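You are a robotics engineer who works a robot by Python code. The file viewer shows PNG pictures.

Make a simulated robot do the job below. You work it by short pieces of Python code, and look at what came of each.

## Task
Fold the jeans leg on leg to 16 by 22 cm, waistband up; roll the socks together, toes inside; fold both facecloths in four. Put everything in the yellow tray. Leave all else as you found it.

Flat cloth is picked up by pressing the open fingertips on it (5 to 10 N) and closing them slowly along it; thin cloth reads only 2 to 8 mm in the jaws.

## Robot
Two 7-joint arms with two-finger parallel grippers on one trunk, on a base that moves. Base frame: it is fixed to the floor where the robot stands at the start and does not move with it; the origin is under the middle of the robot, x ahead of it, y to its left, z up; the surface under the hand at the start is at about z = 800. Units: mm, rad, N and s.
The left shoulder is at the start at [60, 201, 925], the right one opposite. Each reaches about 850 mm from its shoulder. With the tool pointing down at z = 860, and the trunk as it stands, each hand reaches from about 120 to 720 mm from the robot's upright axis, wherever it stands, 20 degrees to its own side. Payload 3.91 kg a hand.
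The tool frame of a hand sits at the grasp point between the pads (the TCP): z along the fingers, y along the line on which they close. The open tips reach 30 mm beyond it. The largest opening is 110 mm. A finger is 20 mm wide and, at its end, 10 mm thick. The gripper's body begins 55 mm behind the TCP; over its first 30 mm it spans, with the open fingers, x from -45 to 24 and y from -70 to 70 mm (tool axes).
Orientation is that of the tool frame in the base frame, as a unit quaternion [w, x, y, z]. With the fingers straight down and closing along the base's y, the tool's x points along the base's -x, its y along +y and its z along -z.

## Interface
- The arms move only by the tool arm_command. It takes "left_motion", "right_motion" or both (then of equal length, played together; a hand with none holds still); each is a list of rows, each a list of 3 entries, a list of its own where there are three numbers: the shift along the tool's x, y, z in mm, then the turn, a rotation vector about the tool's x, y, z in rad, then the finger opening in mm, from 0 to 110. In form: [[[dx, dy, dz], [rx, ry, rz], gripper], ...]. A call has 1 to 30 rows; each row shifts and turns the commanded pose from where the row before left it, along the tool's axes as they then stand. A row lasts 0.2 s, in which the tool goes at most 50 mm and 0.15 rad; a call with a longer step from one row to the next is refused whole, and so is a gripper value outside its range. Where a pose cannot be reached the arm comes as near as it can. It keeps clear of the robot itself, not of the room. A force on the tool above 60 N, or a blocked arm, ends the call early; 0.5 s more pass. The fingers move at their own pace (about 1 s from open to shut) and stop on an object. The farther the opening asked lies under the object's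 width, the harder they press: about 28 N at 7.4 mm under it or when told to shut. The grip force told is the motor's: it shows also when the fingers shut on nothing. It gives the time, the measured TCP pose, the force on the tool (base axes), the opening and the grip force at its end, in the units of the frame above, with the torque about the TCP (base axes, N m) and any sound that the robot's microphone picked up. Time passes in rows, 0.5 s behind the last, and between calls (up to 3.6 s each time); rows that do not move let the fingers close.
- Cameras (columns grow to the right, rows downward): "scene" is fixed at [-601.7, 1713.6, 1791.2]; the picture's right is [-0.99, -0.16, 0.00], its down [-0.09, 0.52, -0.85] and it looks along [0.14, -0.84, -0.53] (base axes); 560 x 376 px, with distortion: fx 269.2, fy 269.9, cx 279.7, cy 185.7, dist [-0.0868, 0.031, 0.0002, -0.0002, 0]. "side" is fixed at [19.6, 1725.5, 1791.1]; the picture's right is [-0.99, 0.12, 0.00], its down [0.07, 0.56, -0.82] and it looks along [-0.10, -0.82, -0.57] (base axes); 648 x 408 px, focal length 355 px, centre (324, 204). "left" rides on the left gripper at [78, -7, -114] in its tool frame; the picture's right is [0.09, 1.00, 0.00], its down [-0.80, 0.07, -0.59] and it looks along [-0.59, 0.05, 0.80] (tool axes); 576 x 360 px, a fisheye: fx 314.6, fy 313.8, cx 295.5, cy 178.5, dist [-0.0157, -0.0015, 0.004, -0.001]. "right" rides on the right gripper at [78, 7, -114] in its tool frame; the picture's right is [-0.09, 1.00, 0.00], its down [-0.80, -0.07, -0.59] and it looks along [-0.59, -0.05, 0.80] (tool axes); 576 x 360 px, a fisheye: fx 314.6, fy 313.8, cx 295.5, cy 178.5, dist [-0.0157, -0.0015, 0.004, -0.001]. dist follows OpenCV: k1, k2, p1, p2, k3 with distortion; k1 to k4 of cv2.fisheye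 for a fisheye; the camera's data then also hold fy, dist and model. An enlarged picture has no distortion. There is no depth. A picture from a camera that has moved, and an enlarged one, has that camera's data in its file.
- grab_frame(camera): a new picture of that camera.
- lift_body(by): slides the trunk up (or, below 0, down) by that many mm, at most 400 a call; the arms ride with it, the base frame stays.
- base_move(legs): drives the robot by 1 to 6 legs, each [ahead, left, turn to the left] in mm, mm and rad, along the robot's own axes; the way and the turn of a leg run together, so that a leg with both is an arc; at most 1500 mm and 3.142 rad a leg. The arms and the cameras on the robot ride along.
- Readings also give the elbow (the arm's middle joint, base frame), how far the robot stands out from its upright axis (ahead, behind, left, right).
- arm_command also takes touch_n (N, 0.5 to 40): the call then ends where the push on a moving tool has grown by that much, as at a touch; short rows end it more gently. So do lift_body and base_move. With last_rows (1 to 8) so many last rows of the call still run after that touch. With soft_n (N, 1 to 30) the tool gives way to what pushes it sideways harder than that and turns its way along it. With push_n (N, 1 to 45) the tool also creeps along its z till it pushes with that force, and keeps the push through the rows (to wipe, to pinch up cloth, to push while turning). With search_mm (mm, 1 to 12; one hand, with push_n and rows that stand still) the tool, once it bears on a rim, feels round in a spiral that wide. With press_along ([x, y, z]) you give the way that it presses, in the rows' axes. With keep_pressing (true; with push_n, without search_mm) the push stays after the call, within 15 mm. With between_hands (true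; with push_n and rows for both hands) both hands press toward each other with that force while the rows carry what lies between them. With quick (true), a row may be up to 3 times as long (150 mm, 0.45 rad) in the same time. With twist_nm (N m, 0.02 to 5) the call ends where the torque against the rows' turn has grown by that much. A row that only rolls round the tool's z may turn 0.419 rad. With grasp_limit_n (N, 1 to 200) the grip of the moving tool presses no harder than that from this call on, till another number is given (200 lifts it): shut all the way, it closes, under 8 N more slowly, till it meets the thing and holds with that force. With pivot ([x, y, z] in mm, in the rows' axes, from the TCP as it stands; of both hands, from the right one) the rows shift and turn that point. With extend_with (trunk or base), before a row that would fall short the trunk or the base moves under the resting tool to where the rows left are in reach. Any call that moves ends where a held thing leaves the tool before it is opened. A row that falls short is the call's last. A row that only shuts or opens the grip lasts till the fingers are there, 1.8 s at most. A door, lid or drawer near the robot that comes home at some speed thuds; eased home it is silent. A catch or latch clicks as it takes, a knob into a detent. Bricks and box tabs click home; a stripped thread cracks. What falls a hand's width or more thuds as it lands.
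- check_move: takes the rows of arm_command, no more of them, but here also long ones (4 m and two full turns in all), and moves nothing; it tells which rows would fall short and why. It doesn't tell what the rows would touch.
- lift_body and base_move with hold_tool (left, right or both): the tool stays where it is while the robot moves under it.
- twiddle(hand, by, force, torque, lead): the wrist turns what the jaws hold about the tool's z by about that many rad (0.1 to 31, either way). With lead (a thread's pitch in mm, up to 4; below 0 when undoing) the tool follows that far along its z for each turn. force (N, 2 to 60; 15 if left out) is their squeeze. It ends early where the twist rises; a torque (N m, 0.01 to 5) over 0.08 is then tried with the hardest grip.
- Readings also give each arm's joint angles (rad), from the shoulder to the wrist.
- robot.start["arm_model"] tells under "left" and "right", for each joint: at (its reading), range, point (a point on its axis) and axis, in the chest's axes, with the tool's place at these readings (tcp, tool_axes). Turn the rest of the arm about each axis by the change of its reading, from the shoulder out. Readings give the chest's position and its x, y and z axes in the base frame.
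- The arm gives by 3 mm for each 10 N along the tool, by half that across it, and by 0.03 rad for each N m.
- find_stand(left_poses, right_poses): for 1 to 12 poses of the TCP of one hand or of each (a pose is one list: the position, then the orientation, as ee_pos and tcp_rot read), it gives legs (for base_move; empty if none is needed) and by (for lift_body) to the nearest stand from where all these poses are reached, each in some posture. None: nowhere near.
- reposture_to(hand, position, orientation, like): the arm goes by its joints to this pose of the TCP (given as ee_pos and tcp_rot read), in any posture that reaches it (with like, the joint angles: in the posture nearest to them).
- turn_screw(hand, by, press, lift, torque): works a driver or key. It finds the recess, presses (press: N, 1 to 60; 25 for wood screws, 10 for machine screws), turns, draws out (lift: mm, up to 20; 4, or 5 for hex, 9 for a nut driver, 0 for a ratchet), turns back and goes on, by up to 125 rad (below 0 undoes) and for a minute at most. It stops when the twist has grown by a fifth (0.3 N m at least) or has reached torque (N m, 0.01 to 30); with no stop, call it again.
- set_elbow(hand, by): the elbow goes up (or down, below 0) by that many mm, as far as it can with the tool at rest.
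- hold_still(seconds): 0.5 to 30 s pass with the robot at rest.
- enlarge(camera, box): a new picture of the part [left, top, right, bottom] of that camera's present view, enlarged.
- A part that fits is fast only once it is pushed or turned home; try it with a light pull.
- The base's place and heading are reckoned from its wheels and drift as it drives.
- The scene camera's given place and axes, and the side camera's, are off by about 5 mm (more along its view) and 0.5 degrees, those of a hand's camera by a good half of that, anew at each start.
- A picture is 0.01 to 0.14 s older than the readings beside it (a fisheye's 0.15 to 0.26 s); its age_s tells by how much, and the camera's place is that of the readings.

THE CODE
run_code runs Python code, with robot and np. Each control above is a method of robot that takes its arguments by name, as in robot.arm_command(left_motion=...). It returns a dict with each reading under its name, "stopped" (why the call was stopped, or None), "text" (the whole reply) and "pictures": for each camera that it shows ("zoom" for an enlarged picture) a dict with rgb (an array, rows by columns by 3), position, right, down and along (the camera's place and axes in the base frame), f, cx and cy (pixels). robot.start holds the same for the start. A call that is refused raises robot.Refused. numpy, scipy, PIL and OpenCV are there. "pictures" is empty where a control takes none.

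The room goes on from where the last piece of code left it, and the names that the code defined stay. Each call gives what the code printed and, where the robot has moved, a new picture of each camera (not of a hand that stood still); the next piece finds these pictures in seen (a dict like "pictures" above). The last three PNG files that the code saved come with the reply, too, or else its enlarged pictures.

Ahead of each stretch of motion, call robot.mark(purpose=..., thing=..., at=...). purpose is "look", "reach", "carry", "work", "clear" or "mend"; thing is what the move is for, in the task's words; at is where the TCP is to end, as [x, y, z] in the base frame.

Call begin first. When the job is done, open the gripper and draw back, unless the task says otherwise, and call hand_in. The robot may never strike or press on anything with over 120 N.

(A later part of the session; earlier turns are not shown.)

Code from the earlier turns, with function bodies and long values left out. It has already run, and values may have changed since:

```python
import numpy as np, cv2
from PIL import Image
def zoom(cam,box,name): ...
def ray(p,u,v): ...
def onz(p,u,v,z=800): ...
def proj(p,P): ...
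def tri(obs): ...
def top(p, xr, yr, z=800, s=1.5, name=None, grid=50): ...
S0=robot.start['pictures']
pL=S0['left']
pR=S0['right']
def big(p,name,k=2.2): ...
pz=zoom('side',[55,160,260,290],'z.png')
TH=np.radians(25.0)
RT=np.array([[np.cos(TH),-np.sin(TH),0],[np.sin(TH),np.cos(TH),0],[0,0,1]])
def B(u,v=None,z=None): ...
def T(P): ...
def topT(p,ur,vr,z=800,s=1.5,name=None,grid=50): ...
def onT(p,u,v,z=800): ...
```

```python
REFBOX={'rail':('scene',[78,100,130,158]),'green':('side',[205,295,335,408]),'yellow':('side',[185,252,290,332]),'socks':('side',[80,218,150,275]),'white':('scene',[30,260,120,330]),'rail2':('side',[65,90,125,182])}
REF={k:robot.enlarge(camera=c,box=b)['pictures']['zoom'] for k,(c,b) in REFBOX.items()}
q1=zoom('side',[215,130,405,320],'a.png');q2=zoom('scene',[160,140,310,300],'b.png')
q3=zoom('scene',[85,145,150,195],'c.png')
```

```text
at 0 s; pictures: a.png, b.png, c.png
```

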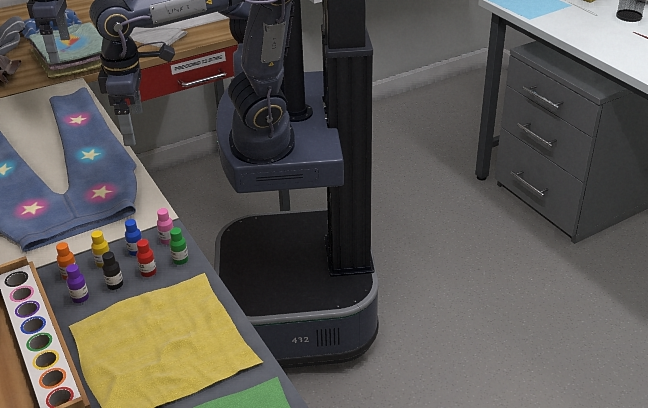

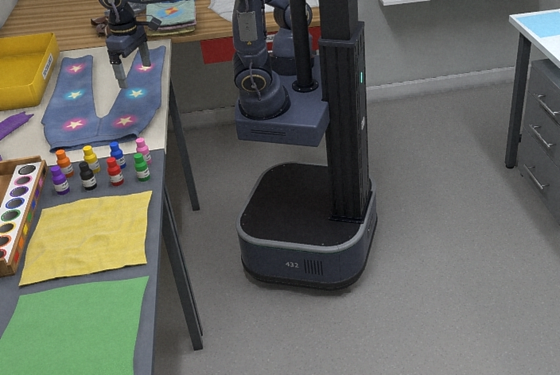

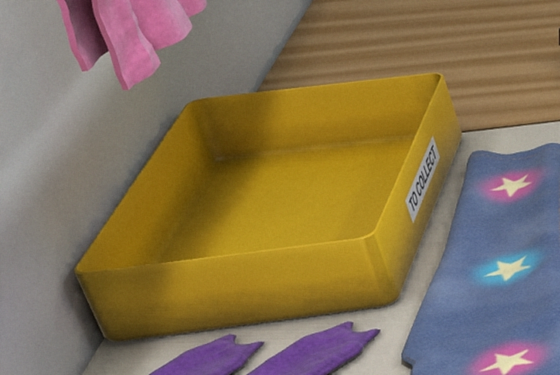

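```python
for n,a,b in [('chest front-left top',(233,168),(236,122)),('chest FL bottom',(238,193),(238,139)),('chest BL bottom',(342,186),(318,147)),('432',(300,340),(292,265)),('drawer left-bottom',(142,99),(205,64))]:
    X,e=tri([(q1,*a),(q2,*b)]);print(n,X,T(X),np.array(e))
for n,a in [('leg1',(196,209)),('leg2',(198,349)),('leg2b',(201,335))]: print(n,onT(q2,*a,0))
for a in [(240,228),(262,180),(280,165),(250,245),(355,245),(376,200)]: print('base top',onz(q2,*a,240))
for n,a,b in [('tray FL rim',(250,154),(372,235)),('tray FR rim',(216,39),(441,74)),('tray BR rim',(43,80),(190,102))]:
    X,e=tri([(pz,*a),(q3,*b)]);print(n,T(X),np.array(e))
print('tray BL rim',onT(q3,76,270,875), 'bottom FL',onT(q3,395,300,795),'bottom BL',onT(q3,106,339,795))
print('wood table edge',onT(q2,200,38,795),onT(q2,310,27,795))
# stars: triangulate with hand cameras and side
print(tri([(pL,247,136),(pz,476,187)]))
print(tri([(pR,295,51),(pL,64,186)]),tri([(pR,295,51),(pz,441,81)]))
print(tri([(pR,552,83),(pz,375,211)]))
print('corner',tri([(pL,351,2),(pz,590,224)]),tri([(pR,113,103),(pz,449,20)]))
```

```text
chest front-left top [131.8 184.7 721.8] [197.5 111.7 721.8] [1.4 1.4]
chest FL bottom [124.5 207.  667.2] [200.3 134.9 667.2] [5.8 5.8]
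chest BL bottom [-132.9  193.7  656.5] [-38.5 231.7 656.5] [6.1 6.1]
432 [ -5.7 201.4 122.6] [ 79.9 184.9 122.6] [6.4 6.4]
drawer left-bottom [ 384.1 -162.1  729.4] [ 279.6 -309.3  729.4] [1.8 1.8]
leg1 [ 425.1 -381.3   -0. ]
leg2 [430.3 350.6   0. ]
leg2b [419.3 295.4  -0. ]
base top [191.9 157.  240. ]
base top [ 205.1 -121.3  240. ]
base top [ 164.4 -228.2  240. ]
base top [126.3 233.  240. ]
base top [-236.7  172.9  240. ]
base top [-266.8  -75.7  240. ]
tray FL rim [784.1 -52.1 849.1] [11.1 11.1]
tray FR rim [ 782.8 -440.   850.7] [6.2 6.2]
tray BR rim [1038.9 -443.8  848.2] [5.3 5.3]
tray BL rim [1020.2  -26.4  875. ] bottom FL [774.5 -38.  795. ] bottom BL [1024.6  -34.6  795. ]
wood table edge [ 285.6 -393.5  795. ] [-126.7 -380.6  795. ]
(array([407.5, 357.9, 801.7]), [2.4975831078476407, 2.497583107847729])
(array([510.2,  46.1, 811.2]), [0.5141070257109404, 0.5141070257108188]) (array([511.1,  45.4, 800.1]), [1.2181981172120377, 1.2181981172122032])
(array([542. , 402.5, 803.9]), [3.3090663606205477, 3.3090663606202573])
corner (array([237.9, 458.8, 794.9]), [3.861987540573266, 3.8619875405731907]) (array([ 544.5, -206.9,  783.1]), [2.06599338242367, 2.0659933824235965])
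at 0 s; pictures: none, as the robot has not moved
```

```python
from scipy.spatial.transform import Rotation as Rot, Slerp
from scipy.interpolate import PchipInterpolator
ST={'r':robot.start}
def upd(r):
    if 'left_ee_pos' in r: ST['r']=r
    return r
def cur(h):
    r=ST['r'];q=r[h+'_tcp_rot']
    return T(r[h+'_ee_pos']), RT.T@Rot.from_quat([q[1],q[2],q[3],q[0]]).as_matrix(), GR[h]
GR={'left':110.,'right':110.}
def mk(z,y):
    z=np.array(z,float);z/=np.linalg.norm(z);y=np.array(y,float);y-=z*(y@z);y/=np.linalg.norm(y)
    return np.stack([np.cross(y,z),y,z],1)
def rot(ax,deg): 
    a={'u':[1,0,0],'v':[0,1,0],'z':[0,0,1]}[ax] if isinstance(ax,str) else ax
    a=np.array(a,float);return Rot.from_rotvec(a/np.linalg.norm(a)*np.radians(deg)).as_matrix()
D0=mk([0,0,-1],[0,1,0])
def down(yaw): return rot('z',yaw)@D0
def tip(p,R,g):   # pose from the place of the fingertips
    return (np.array(p,float)-30*R[:,2],R,g)
def ang(A,Bm): return np.linalg.norm(Rot.from_matrix(A.T@Bm).as_rotvec())
def sample(keys,step=35,astep=0.11,start=None,minseg=0.6):
    K={h:[(start or {}).get(h) or cur(h)]+[(np.array(p,float),R,g) for p,R,g in k] for h,k in keys.items() if k}
    n=len(next(iter(K.values())))
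    st=np.broadcast_to(step,(n-1,))
    d=[max([minseg]+[max(np.linalg.norm(k[i+1][0]-k[i][0])/st[i],ang(k[i][1],k[i+1][1])/astep) for k in K.values()]) for i in range(n-1)]
    t=np.r_[0,np.cumsum(d)];N=int(np.ceil(t[-1]))
    while True:
        ts=np.linspace(0,t[-1],N+1);ts[-1]=t[-1];out={};ok=True
        for h,k in K.items():
            P=PchipInterpolator(t,np.array([a[0] for a in k]))(ts)
            Rm=Slerp(t,Rot.from_matrix(np.array([a[1] for a in k])))(ts).as_matrix()
            G=np.interp(ts,t,[a[2] for a in k])
            out[h]=list(zip(P,Rm,G))
            if np.linalg.norm(np.diff(P,axis=0),axis=1).max()>49 or max(ang(Rm[i],Rm[i+1]) for i in range(N))>0.147: ok=False
        if ok: return out
        N+=1
def torows(ps):
    rows=[]
    for (p0,R0,_),(p1,R1,g) in zip(ps[:-1],ps[1:]):
        rows.append([[float(x) for x in R0.T@(p1-p0)],[float(x) for x in Rot.from_matrix(R0.T@R1).as_rotvec()],float(np.clip(g,0,110))])
    return rows
def show(r=None,hands=('left','right')):
    r=r or ST['r']
    print('t',r['time_s'],'stopped',r['stopped'])
    for h in hands:
        p,R,_=cur(h)
        print(' ',h,'tip',p+30*R[:,2],'z',np.round(R[:,2],2).tolist(),'y',np.round(R[:,1],2).tolist(),'F',T(r[h+'_contact_force']),'w',r[h+'_gripper_width'],'gf',r[h+'_grasp_force'],'elbow',T(r[h+'_elbow']),'q',np.round(r[h+'_joint angles'],2).tolist())
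    for l in r['text'].split('\n'):
        if any(w in l.lower() for w in ['sound','short','heard','thud','click']): print('  !',l)
def chk(L=None,R=None,start=None,**kw):
    S=sample({'left':L,'right':R},start=start,**kw)
    rows={h+'_motion':torows(s) for h,s in S.items()}
    n=len(next(iter(rows.values())))
    if n>30:
        idx=np.unique(np.round(np.linspace(0,n,31)).astype(int)); rows={h+'_motion':torows([s[i] for i in idx]) for h,s in S.items()}
    r=robot.check_move(**rows);print(n,'rows:',r['text']);return r
def play(S,hold=0,**kw):
    rows={h:torows(s)+[[[0,0,0],[0,0,0],float(s[-1][2])]]*hold for h,s in S.items()}
    n=len(next(iter(rows.values())));k=int(np.ceil(n/30));c=int(np.ceil(n/k))
    for i in range(0,n,c):
        r=upd(robot.arm_command(**{h+'_motion':rw[i:i+c] for h,rw in rows.items()},**kw))
        for h in rows: GR[h]=rows[h][i:i+c][-1][2]
        if r['stopped']: break
    return r
def go(L=None,R=None,step=35,astep=0.11,hold=0,quiet=False,minseg=0.6,**kw):
    S=sample({'left':L,'right':R},step,astep,minseg=minseg)
    r=play(S,hold,**kw)
    if not quiet: show(r,list(S))
    return r
def mark(purpose,thing,at): robot.mark(purpose=purpose,thing=thing,at=[float(x) for x in B(at)])
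def drive(u,v,head=25,**kw):
    x,y,th=ST['r']['robot x, y, heading'];d=B(u,v,0)[:2]-[x,y];dth=np.radians(head)-th
    a=-(th+dth/2);k=np.sinc(dth/2/np.pi)
    leg=[float((np.cos(a)*d[0]-np.sin(a)*d[1])/k),float((np.sin(a)*d[0]+np.cos(a)*d[1])/k),float(dth)]
    r=upd(robot.base_move(legs=[leg],**kw));x,y,th=r['robot x, y, heading'];print('base',T([x,y,0]),np.degrees(th));show(r);return r
mark('reach','jeans',[712,170,830])
r=drive(70,-30,hold_tool='both');print(r['text'])
```

```text
base [ 71.9 -23.3   0. ] 24.465297852086152
t 4.1 stopped None
  left tip [448.7 237.9 991.6] z [-0.0, -0.0, -1.0] y [0.43, 0.9, -0.0] F [-0.1 -0.   0.1] w 110.0 gf 0.0 elbow [ 140.1  291.  1242. ] q [0.12, 0.02, 0.25, 1.65, -0.35, 1.52, -0.27]
  right tip [ 481.7 -179.   995.6] z [0.0, 0.0, -1.0] y [0.43, 0.9, 0.0] F [-0.2 -0.4  0.3] w 110.0 gf 0.0 elbow [ 190.1 -295.  1250. ] q [-0.68, 0.24, -0.33, 1.53, -0.25, 1.51, 0.82]
time_s: 4.1
left_ee_pos: [306.1, 405.3, 1021.6]
left_tcp_rot: [0.0, 0.003, 1.0, -0.001]
left_contact_force: [-0.1, -0.1, 0.1]
left_torque: [0.01, -0.02, 0.0]
left_gripper_width: 110.0
left_grasp_force: 0.0
left_joint angles: [0.117, 0.017, 0.253, 1.651, -0.351, 1.524, -0.271]
left_elbow: [4.0, 323.0, 1242.0]
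right_ee_pos: [512.1, 41.3, 1025.6]
right_tcp_rot: [0.001, 0.003, 1.0, 0.001]
right_contact_force: [0.0, -0.4, 0.3]
right_torque: [0.05, -0.01, 0.01]
right_gripper_width: 110.0
right_grasp_force: 0.0
right_joint angles: [-0.682, 0.237, -0.33, 1.534, -0.251, 1.506, 0.819]
right_elbow: [297.0, -187.0, 1250.0]
trunk travel left (down, up): [-369.0, 221.0]
robot x, y, heading: [75.0, 9.3, 0.427]
stands out: [460.0, 290.0, 380.0, 340.0]
chest position: [76.5, 6.8, 924.3]
chest axes: [[0.9101, 0.4143, -0.0012], [-0.4143, 0.9102, -0.0002], [0.001, 0.0007, 1.0]]
at 4 s; pictures: scene, right, left, side
```

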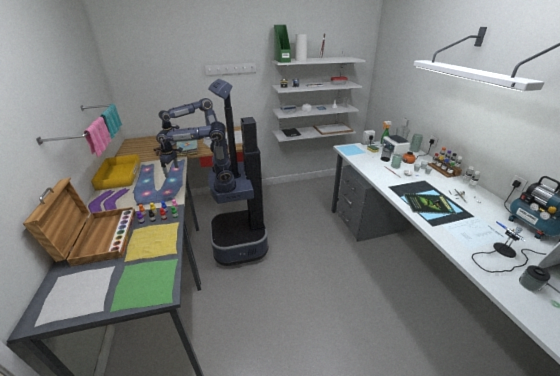

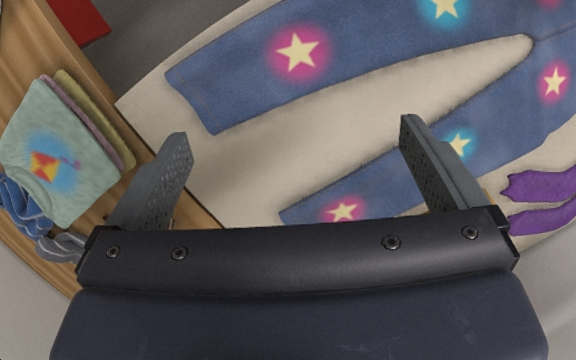

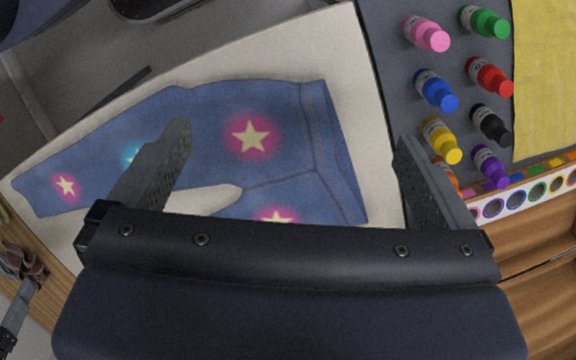

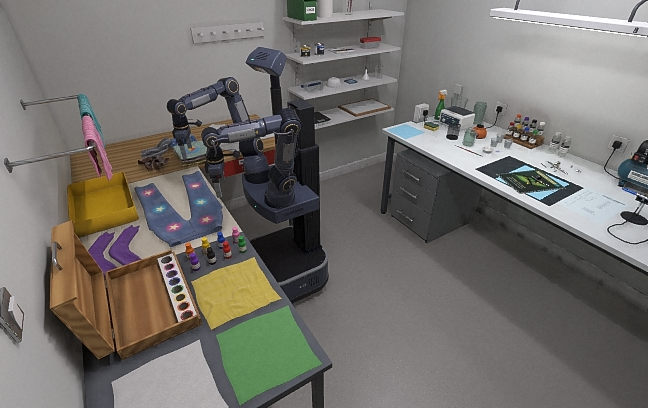

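```python
for k,(c,b) in REFBOX.items():
    n=robot.enlarge(camera=c,box=b)['pictures']['zoom']
    a=cv2.GaussianBlur(cv2.cvtColor(REF[k]['rgb'],cv2.COLOR_RGB2GRAY),(0,0),1.2);bb=cv2.GaussianBlur(cv2.cvtColor(n['rgb'],cv2.COLOR_RGB2GRAY),(0,0),1.2)
    d=np.abs(a.astype(float)-bb*a.mean()/bb.mean())
    print(k,d.mean().round(2),np.percentile(d,99.9).round(1))
    if k in('rail','socks','yellow'): Image.fromarray(np.clip(d*25,0,255).astype(np.uint8)).save(k+'.png')
RL=down(-90);RR=down(90)
print(RL,RR)
chk(L=[tip([640,180,900],RL,46),tip([712,170,802],RL,46),tip([595,170,900],rot('v',-15)@RL,46),tip([490,170,825],rot('v',-40)@RL,46)],
    R=[tip([650,-240,900],RR,46),tip([730,-250,802],RR,46),tip([595,-250,900],rot('v',-15)@RR,46),tip([475,-250,825],rot('v',-40)@RR,46)])
print((rot('v',-40)@RL)[:,2])
```

```text
rail 0.95 4.9
green 1.54 82.3
yellow 1.63 74.0
socks 0.62 3.1
white 0.8 4.0
rail2 0.95 16.3
[[-0.  1.  0.]
 [ 1.  0.  0.]
 [ 0.  0. -1.]] [[-0. -1.  0.]
 [-1.  0.  0.]
 [ 0.  0. -1.]]
32 rows: every row is in reach
[ 0.6  0.  -0.8]
at 4 s; pictures: scene, side, rail.png, yellow.png, socks.png
```

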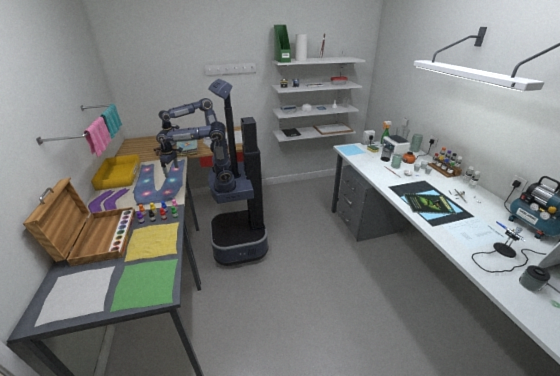

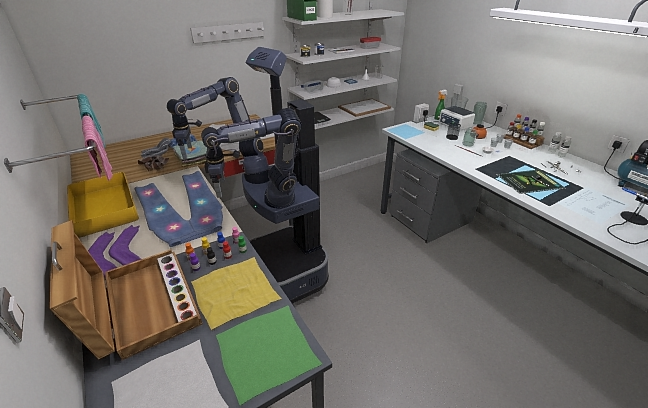

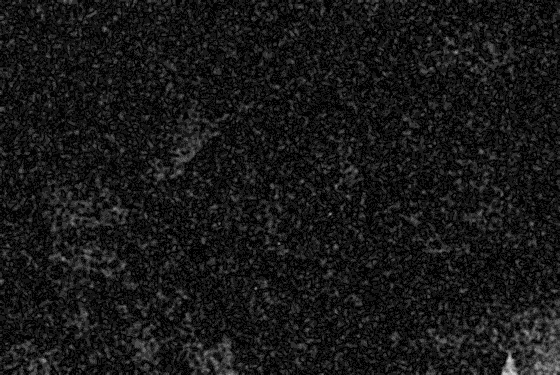

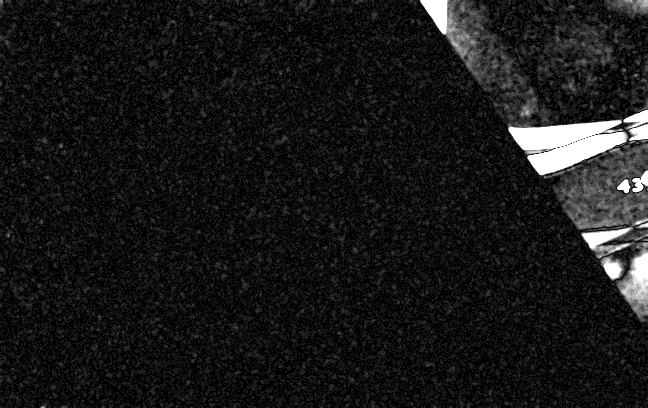

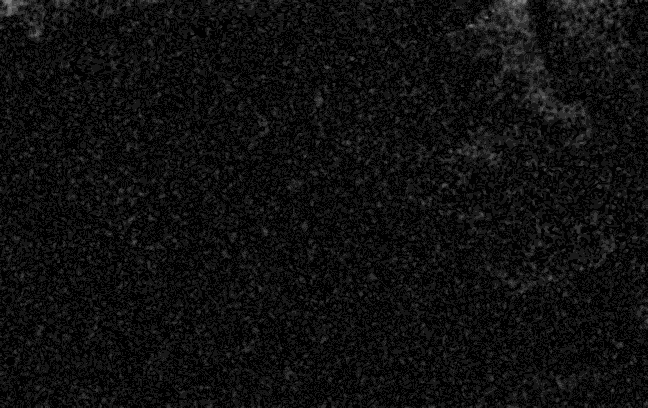

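```python
mark('reach','jeans',[712,175,830])
r=go(L=[tip([620,190,940],down(-70),60),tip([705,175,872],RL,46)],
     R=[tip([630,-225,940],down(55),60),tip([715,-245,872],RR,46)])
def snap(c): 
    return robot.grab_frame(camera=c)['pictures'][c]
pL=snap('left');pR=snap('right')
big(pL,'a.png',2);big(pR,'b.png',2)
```

```text
t 9.6 stopped None
  left tip [704.3 175.1 873.4] z [0.0, -0.0, -1.0] y [1.0, 0.0, 0.0] F [ 0.2 -0.1 -0.3] w 45.0 gf 0.2 elbow [ 398.   252.5 1119. ] q [0.03, 0.9, 0.35, 0.81, -0.61, 1.54, -1.32]
  right tip [ 714.5 -244.6  873.1] z [-0.0, -0.0, -1.0] y [-1.0, -0.0, 0.0] F [-0.2 -0.7  0.2] w 45.0 gf 0.1 elbow [ 400.8 -273.9 1120. ] q [-0.1, 0.94, -0.02, 0.7, -0.34, 1.54, -1.48]
at 10 s; pictures: scene, right, left, side, a.png, b.png
```

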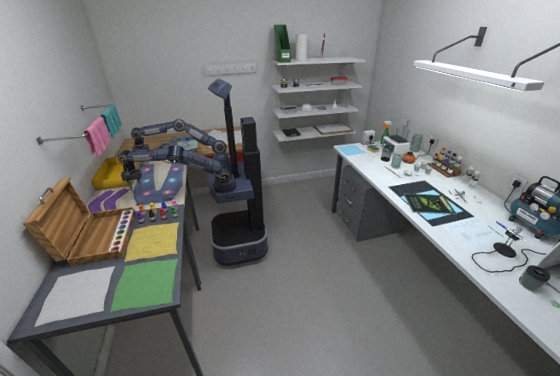

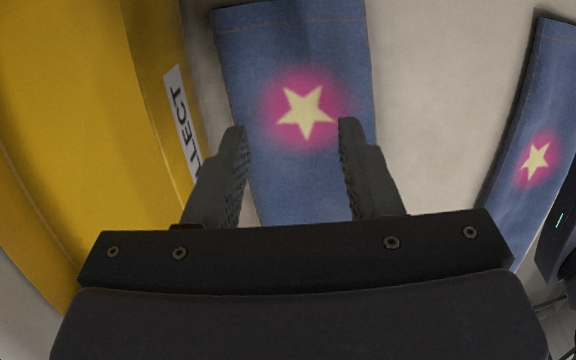

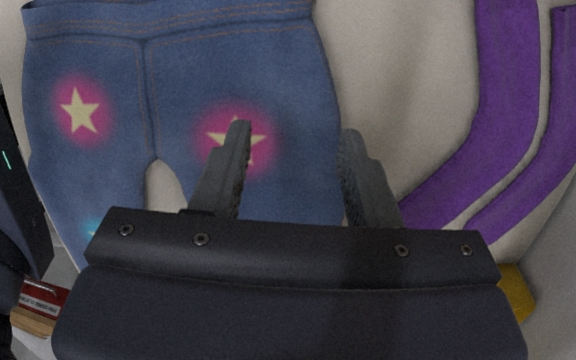

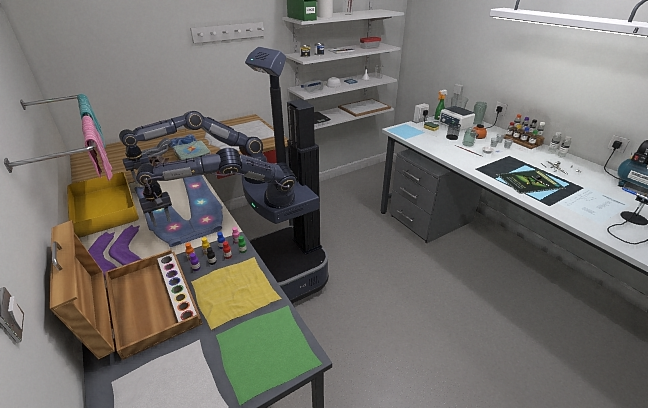

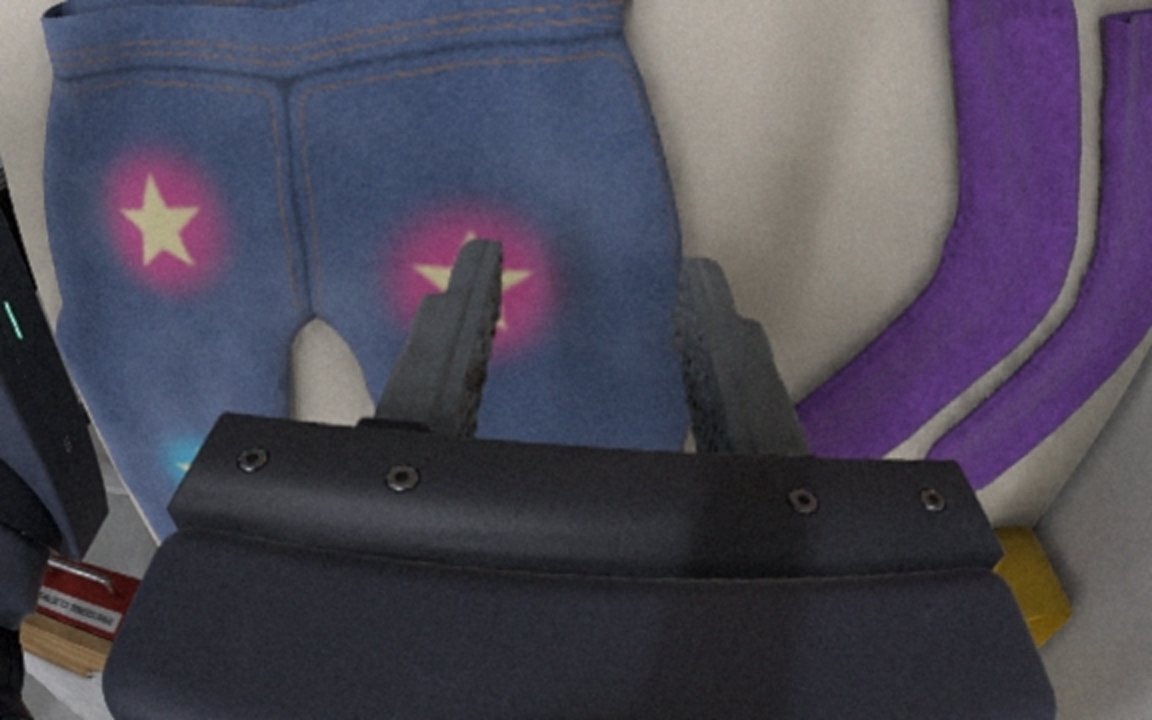

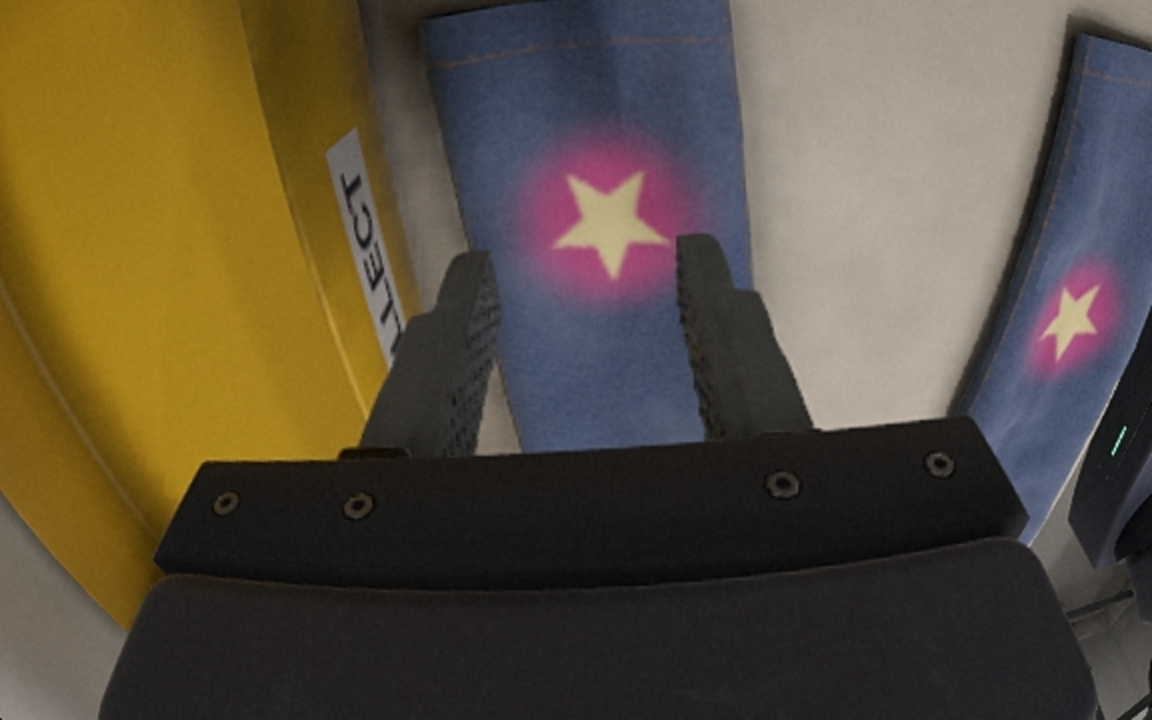

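```python
topT(pL,(420,1060),(-50,330),z=808,s=1.6,name='a.png')
topT(pR,(400,950),(-400,-100),z=808,s=1.8,name='b.png')
for a in [(120,5),(140,80),(180,205)]: print('rim',[onT(pR,*a,z) for z in (865,875,885)])
for a in [(180,10),(190,80),(203,150)]: print('bottom',onT(pR,*a,800))
print('star R',T(tri([(pR,306,110),(pz,294,103)])[0]),'star near',T(tri([(pR,536,160),(S0['right'],295,51)])[0]))
print('star L',T(tri([(pL,80,110),(S0['left'],247,136)])[0]))
```

```text
rim [array([ 796.9, -327.8,  865. ]), array([ 791.1, -327.4,  875. ]), array([ 785.3, -327.1,  885. ])]
rim [array([ 795.7, -284.2,  865. ]), array([ 790. , -286.7,  875. ]), array([ 784.2, -289.2,  885. ])]
rim [array([ 797.3, -195.3,  865. ]), array([ 791.4, -203.6,  875. ]), array([ 785.5, -212. ,  885. ])]
bottom [ 788.5 -314.1  800. ]
bottom [ 791.7 -260.4  800. ]
bottom [ 795.5 -199.   800. ]
star R [ 706.8 -227.2  802.8] star near [ 482.1 -173.2  810.2]
star L [521.  152.9 805.7]
at 10 s; pictures: a.png, b.png
```

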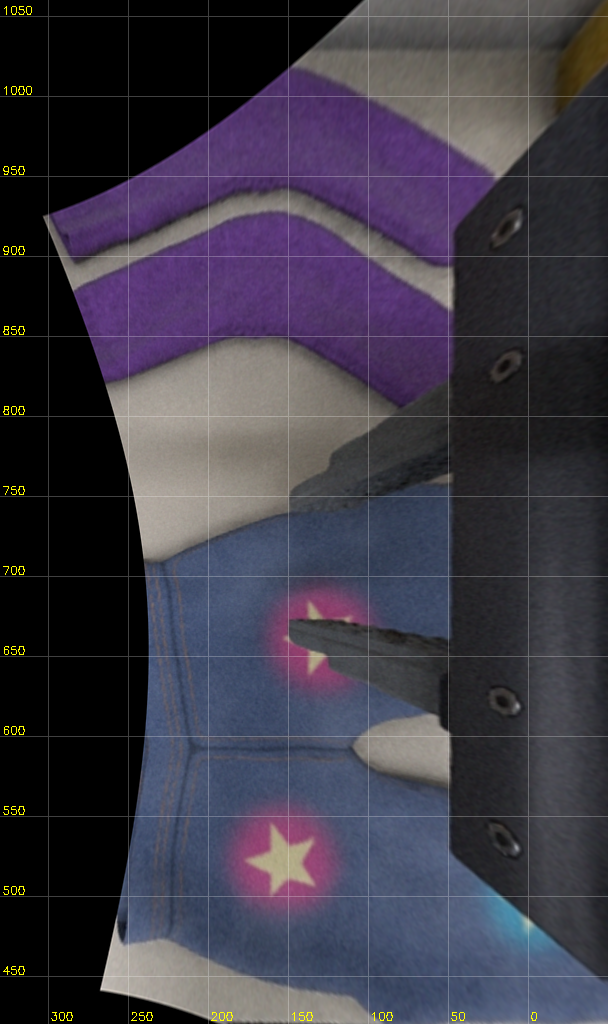

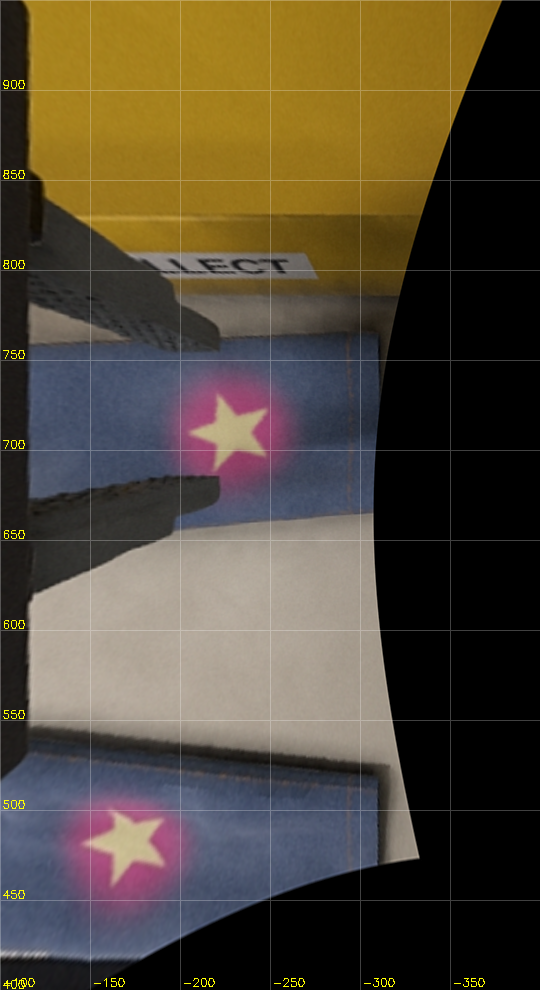

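```python
mark('reach','jeans',[710,178,830])
r=go(L=[tip([709,178,816],RL,46)],R=[tip([736,-248,816],RR,46)],step=25)
def still(h,n,g=None): return [[[0,0,0],[0,0,0],float(GR[h] if g is None else g)]]*n
r=upd(robot.arm_command(left_motion=still('left',3),right_motion=still('right',3),push_n=7));show(r)
print(T(r['left_torque']).round(2).tolist(),T(r['right_torque']).round(2).tolist())
print(r['text'])
```

```text
t 10.7 stopped None
  left tip [708.8 178.9 815.8] z [0.0, 0.0, -1.0] y [1.0, 0.0, 0.0] F [ 0.1 -0.2  0.5] w 45.0 gf 0.0 elbow [ 407.6  259.  1102. ] q [0.08, 0.95, 0.33, 0.89, -0.62, 1.41, -1.31]
  right tip [ 735.4 -248.   815.8] z [-0.0, -0.0, -1.0] y [-1.0, -0.0, 0.0] F [-0.1 -0.6  0.5] w 45.0 gf 0.0 elbow [ 422.6 -272.1 1086. ] q [-0.06, 1.06, -0.02, 0.64, -0.34, 1.46, -1.49]
t 11.7 stopped None
  left tip [709.1 179.  807.2] z [0.0, 0.0, -1.0] y [1.0, 0.0, 0.0] F [ 0.1 -0.   0.2] w 45.0 gf 0.1 elbow [ 409.9  259.  1098.9] q [0.08, 0.96, 0.33, 0.9, -0.62, 1.39, -1.3]
  right tip [ 735.9 -247.9  807.4] z [-0.0, -0.0, -1.0] y [-1.0, -0.0, 0.0] F [-0.2 -0.6  0. ] w 45.0 gf 0.1 elbow [ 424.4 -272.9 1083. ] q [-0.05, 1.07, -0.02, 0.65, -0.34, 1.44, -1.49]
[0.01, 0.02, 0.0] [0.08, -0.02, 0.0]
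time_s: 11.7
left_ee_pos: [567.0, 461.9, 837.2]
left_tcp_rot: [0.0, 0.537, 0.843, 0.0]
left_contact_force: [0.1, 0.0, 0.2]
left_mean force: [0.34, -0.1, 0.08]
left_torque: [0.0, 0.02, 0.0]
left_gripper_width: 45.0
left_grasp_force: 0.1
left_joint angles: [0.08, 0.96, 0.326, 0.901, -0.625, 1.393, -1.304]
left_elbow: [262.0, 408.0, 1098.9]
right_ee_pos: [771.7, 86.4, 837.4]
right_tcp_rot: [0.001, 0.844, -0.537, 0.001]
right_contact_force: [0.1, -0.6, 0.0]
right_mean force: [0.29, -0.53, 0.09]
right_torque: [0.08, 0.01, 0.0]
right_gripper_width: 45.0
right_grasp_force: 0.1
right_joint angles: [-0.052, 1.066, -0.017, 0.653, -0.339, 1.443, -1.492]
right_elbow: [500.0, -68.0, 1083.0]
left joints allow a turn about the tool's z of: [1.745, -4.712]
right joints allow a turn about the tool's z of: [4.712, -1.571]
trunk travel left (down, up): [-369.0, 221.0]
robot x, y, heading: [75.0, 9.2, 0.427]
stands out: [720.0, 290.0, 360.0, 320.0]
chest position: [78.1, 7.4, 924.3]
chest axes: [[0.9102, 0.4142, -0.0031], [-0.4142, 0.9102, -0.0001], [0.0028, 0.0014, 1.0]]
at 12 s; pictures: scene, right, left, side
```

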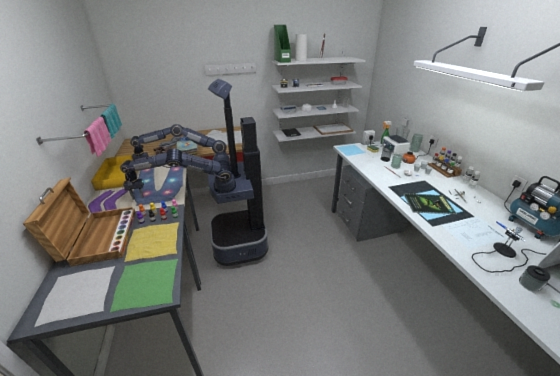

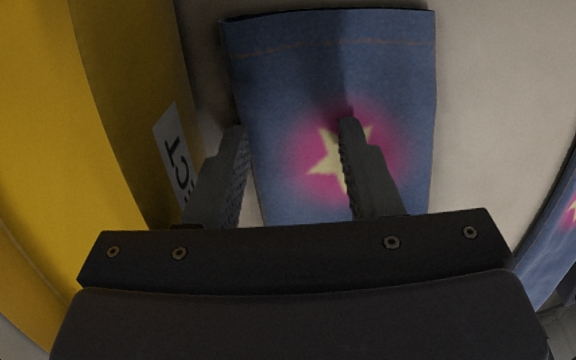

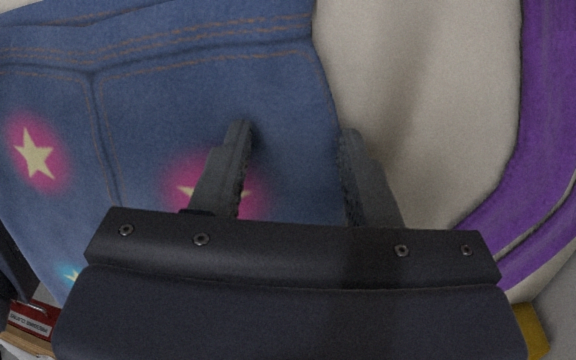

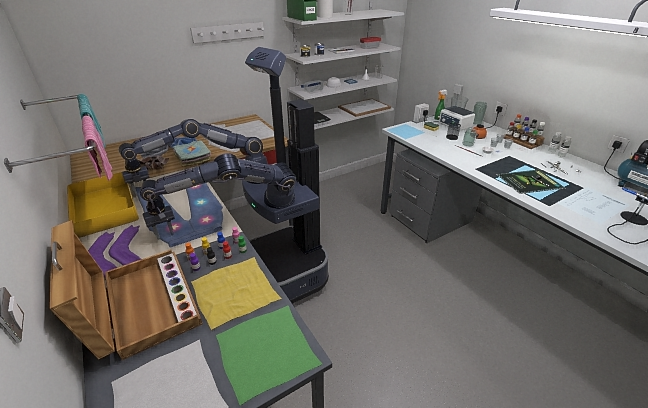

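```python
r=upd(robot.arm_command(left_motion=still('left',6),right_motion=still('right',6),push_n=7));show(r)
print(T(r['left_torque']).round(2).tolist(),T(r['right_torque']).round(2).tolist())
```

```text
t 13.1 stopped None
  left tip [709.  178.3 802.8] z [-0.0, -0.0, -1.0] y [1.0, 0.0, -0.0] F [ 0.2 -0.5  8.4] w 45.0 gf 0.2 elbow [ 411.2  259.5 1097. ] q [0.08, 0.97, 0.32, 0.9, -0.62, 1.39, -1.3]
  right tip [ 736.  -247.8  802.4] z [0.0, 0.0, -1.0] y [-1.0, -0.0, 0.0] F [0.5 0.6 7.6] w 44.9 gf 0.0 elbow [ 425.7 -272.5 1081. ] q [-0.05, 1.08, -0.02, 0.65, -0.34, 1.44, -1.49]
[0.01, 0.22, 0.01] [0.06, 0.15, -0.01]
at 13 s; pictures: scene, right, left, side
```

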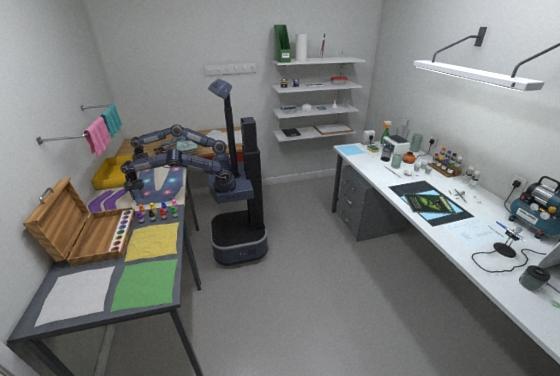

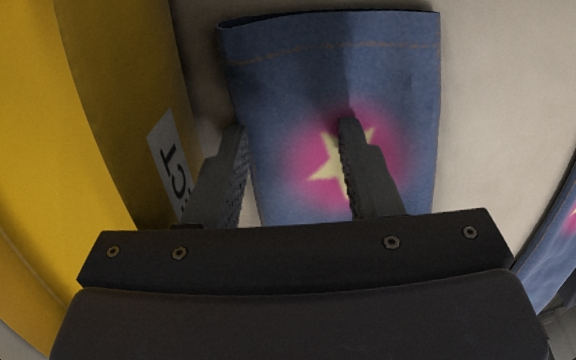

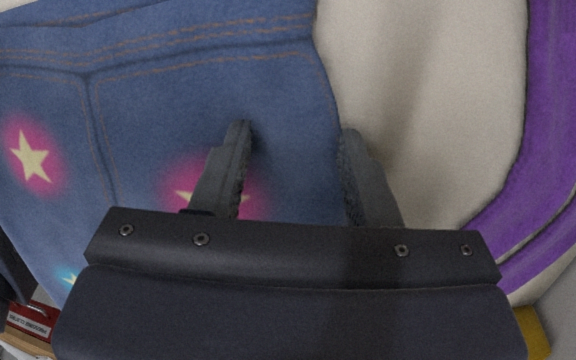

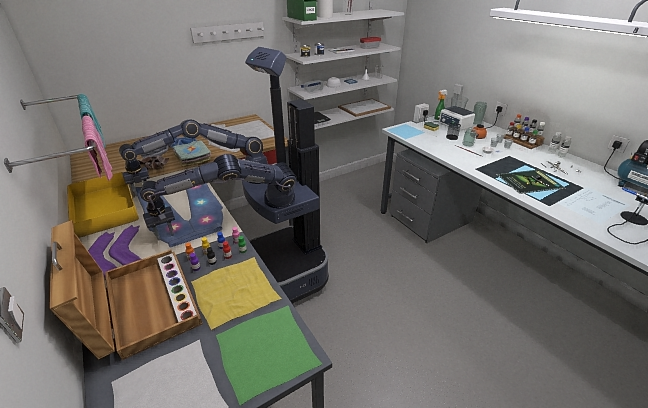

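```python
def pinch(hands,shift=None,n=8,push=7,extra=3):
    rows={}
    for h in hands:
        p,R,g=cur(h);s=np.zeros(3) if shift is None else R.T@np.array(shift[h],float)/n
        rows[h+'_motion']=[[[float(x) for x in s],[0,0,0],float(g*(1-(i+1)/n))] for i in range(n)]+[[[0,0,0],[0,0,0],0.]]*extra
        GR[h]=0.
    r=upd(robot.arm_command(**rows,push_n=push));show(r,hands);return r
mark('reach','jeans',[695,178,832])
r=pinch(['left','right'],{'left':[-15,0,0],'right':[-15,0,0]})
pL=snap('left');pR=snap('right')
big(pL,'a.png',2);big(pR,'b.png',2);zoom('side',[110,150,240,255],'c.png')
```

```text
t 15.5 stopped None
  left tip [694.7 177.6 803.2] z [0.0, -0.0, -1.0] y [1.0, 0.0, 0.0] F [ 2.2 -1.4  6.9] w 7.3 gf 21.9 elbow [ 401.2  266.4 1109. ] q [0.09, 0.92, 0.32, 1.0, -0.62, 1.34, -1.27]
  right tip [ 721.8 -247.2  802.9] z [0.01, 0.01, -1.0] y [-1.0, -0.0, -0.01] F [1.1 0.4 5.7] w 8.2 gf 12.3 elbow [ 413.4 -279.9 1100. ] q [-0.05, 1.0, -0.02, 0.79, -0.34, 1.37, -1.47]
at 16 s; pictures: scene, right, left, side, a.png, b.png, c.png
```

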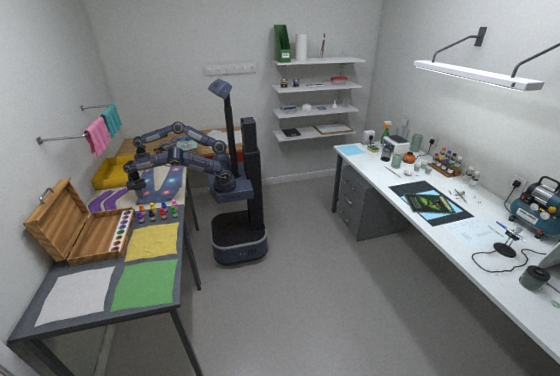

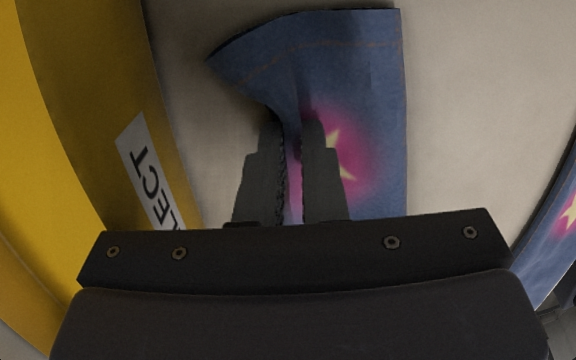

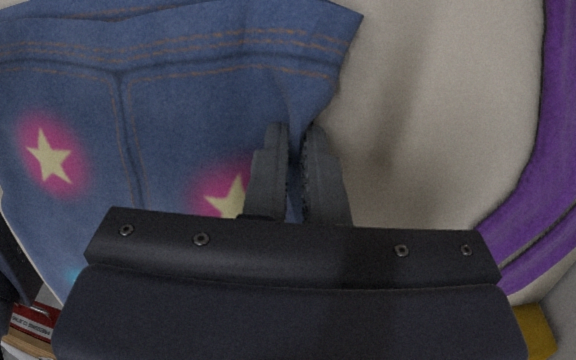

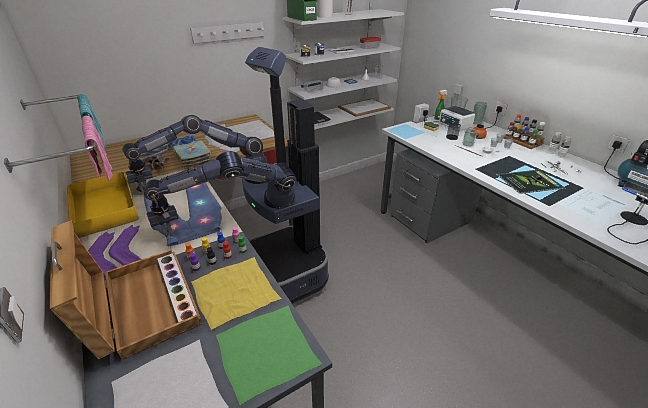

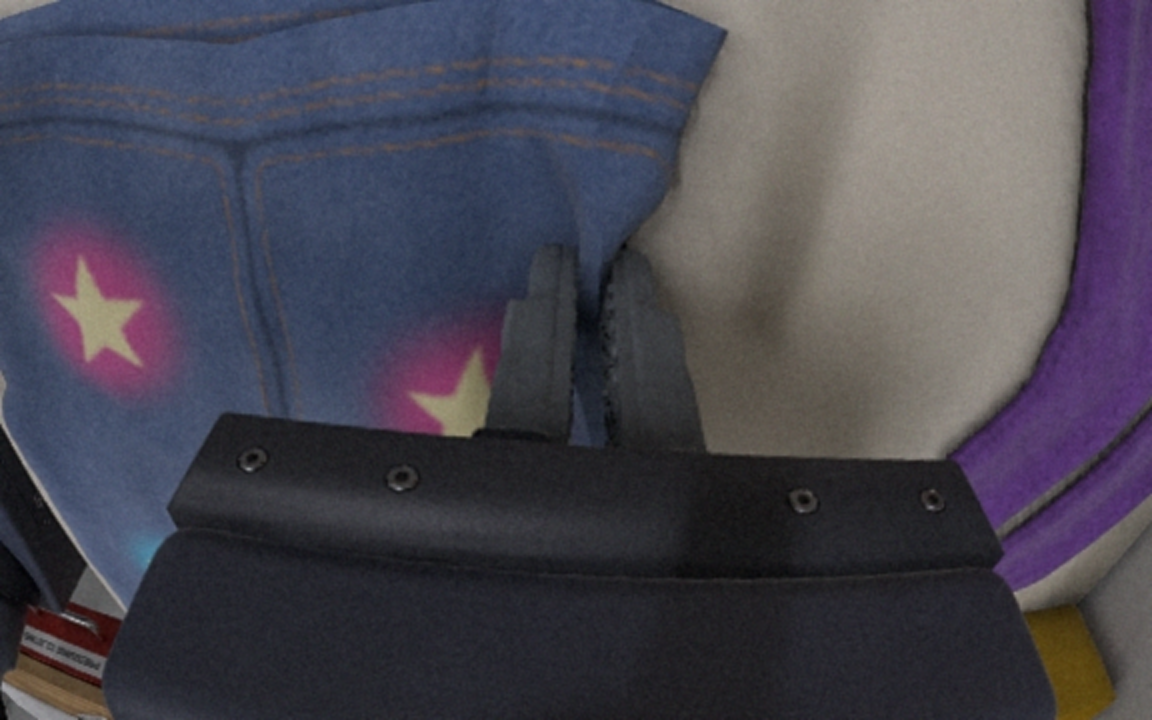

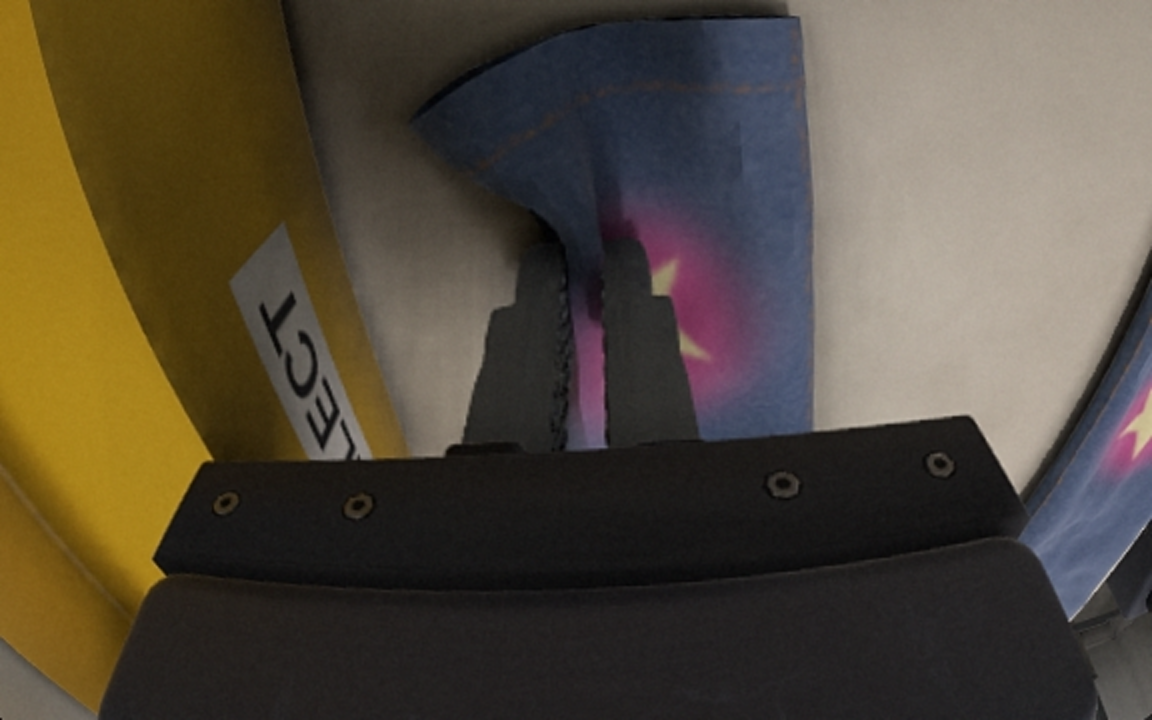

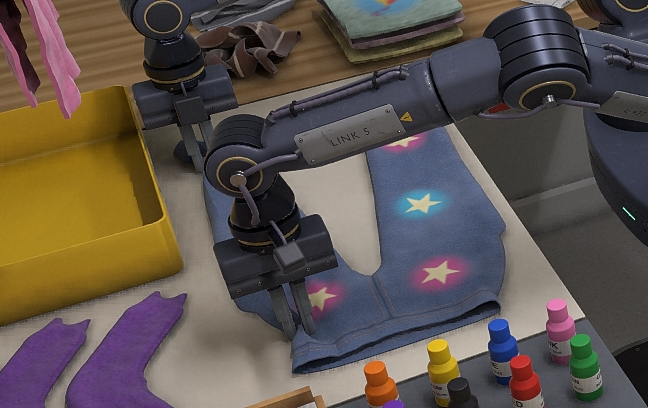

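```python
mark('work','jeans',[495,178,845])
tl=lambda a,R: rot('v',-a)@R
r=go(L=[tip([680,178,848],tl(4,RL),0),tip([640,178,886],tl(10,RL),0),tip([590,178,900],tl(18,RL),0),tip([555,178,895],tl(24,RL),0)],
     R=[tip([702,-247,848],tl(4,RR),0),tip([652,-247,882],tl(10,RR),0),tip([590,-247,892],tl(18,RR),0),tip([545,-247,885],tl(24,RR),0)],step=18)
zoom('side',[110,150,240,255],'a.png');zoom('scene',[115,140,205,215],'b.png')
```

```text
t 18.6 stopped None
  left tip [554.  178.1 892.1] z [0.4, 0.0, -0.92] y [0.92, -0.0, 0.4] F [ 0.2 -0.8 -0.8] w 4.7 gf 28.1 elbow [ 197.7  296.2 1233. ] q [0.14, 0.19, 0.35, 1.92, -0.68, 0.79, -1.01]
  right tip [ 543.7 -246.8  881.8] z [0.4, 0.0, -0.92] y [-0.92, 0.0, -0.4] F [-0.2  0.2 -0.3] w 7.1 gf 8.8 elbow [ 183.6 -332.8 1241. ] q [-0.19, 0.17, -0.06, 1.96, -0.57, 0.7, -1.13]
at 19 s; pictures: scene, right, left, side, a.png, b.png
```

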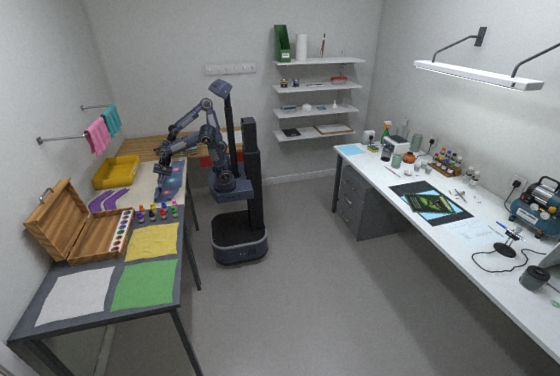

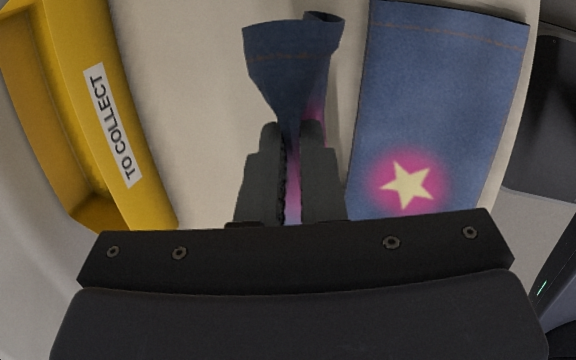

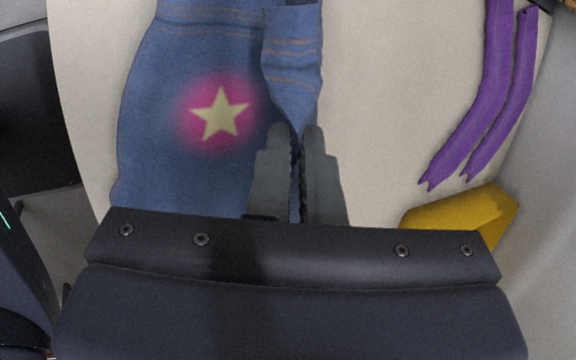

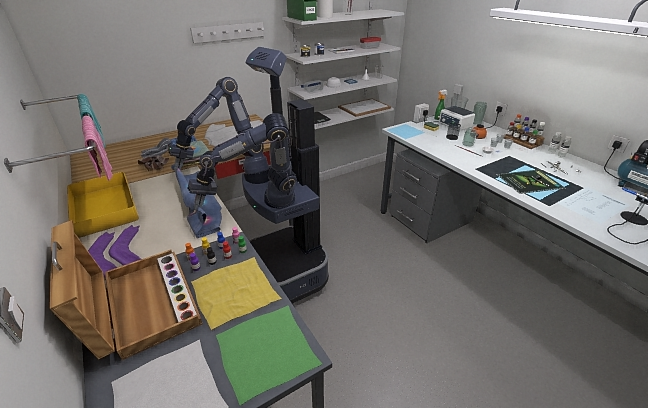

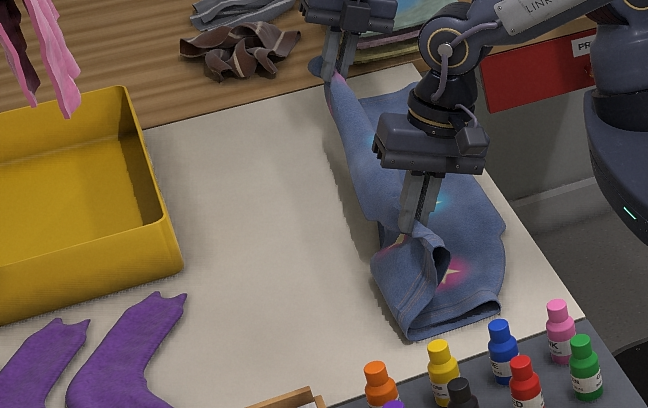

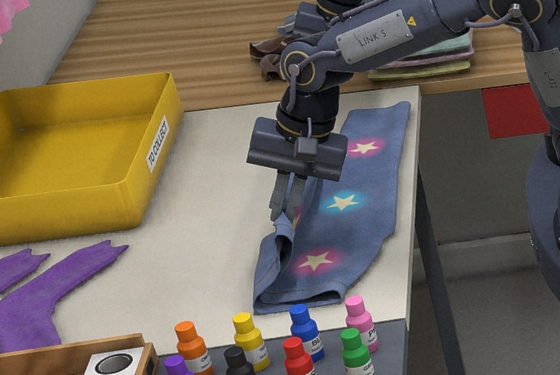

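```python
r=go(L=[tip([528,178,870],tl(30,RL),0),tip([503,178,845],tl(37,RL),0),tip([486,178,826],tl(42,RL),0)],
     R=[tip([522,-247,850],tl(30,RR),0),tip([492,-247,832],tl(37,RR),0),tip([462,-247,822],tl(42,RR),0)],step=14)
zoom('side',[140,160,240,255],'a.png');zoom('scene',[125,145,205,215],'b.png')
```

```text
t 22.3 stopped None
  left tip [486.5 178.5 825.9] z [0.67, 0.0, -0.74] y [0.74, -0.01, 0.67] F [ 0.6 -1.6 -0.2] w 4.7 gf 27.7 elbow [ 164.2  293.  1240. ] q [0.12, 0.09, 0.23, 2.49, -2.02, 0.4, 0.31]
  right tip [ 462.1 -247.8  822.9] z [0.67, -0.0, -0.74] y [-0.74, -0.0, -0.67] F [ 0.4  0.6 -0.3] w 4.6 gf 28.8 elbow [ 135.1 -342.1 1243. ] q [-0.27, 0.02, -0.22, 2.55, -2.14, 0.34, 0.39]
at 22 s; pictures: scene, right, left, side, a.png, b.png
```

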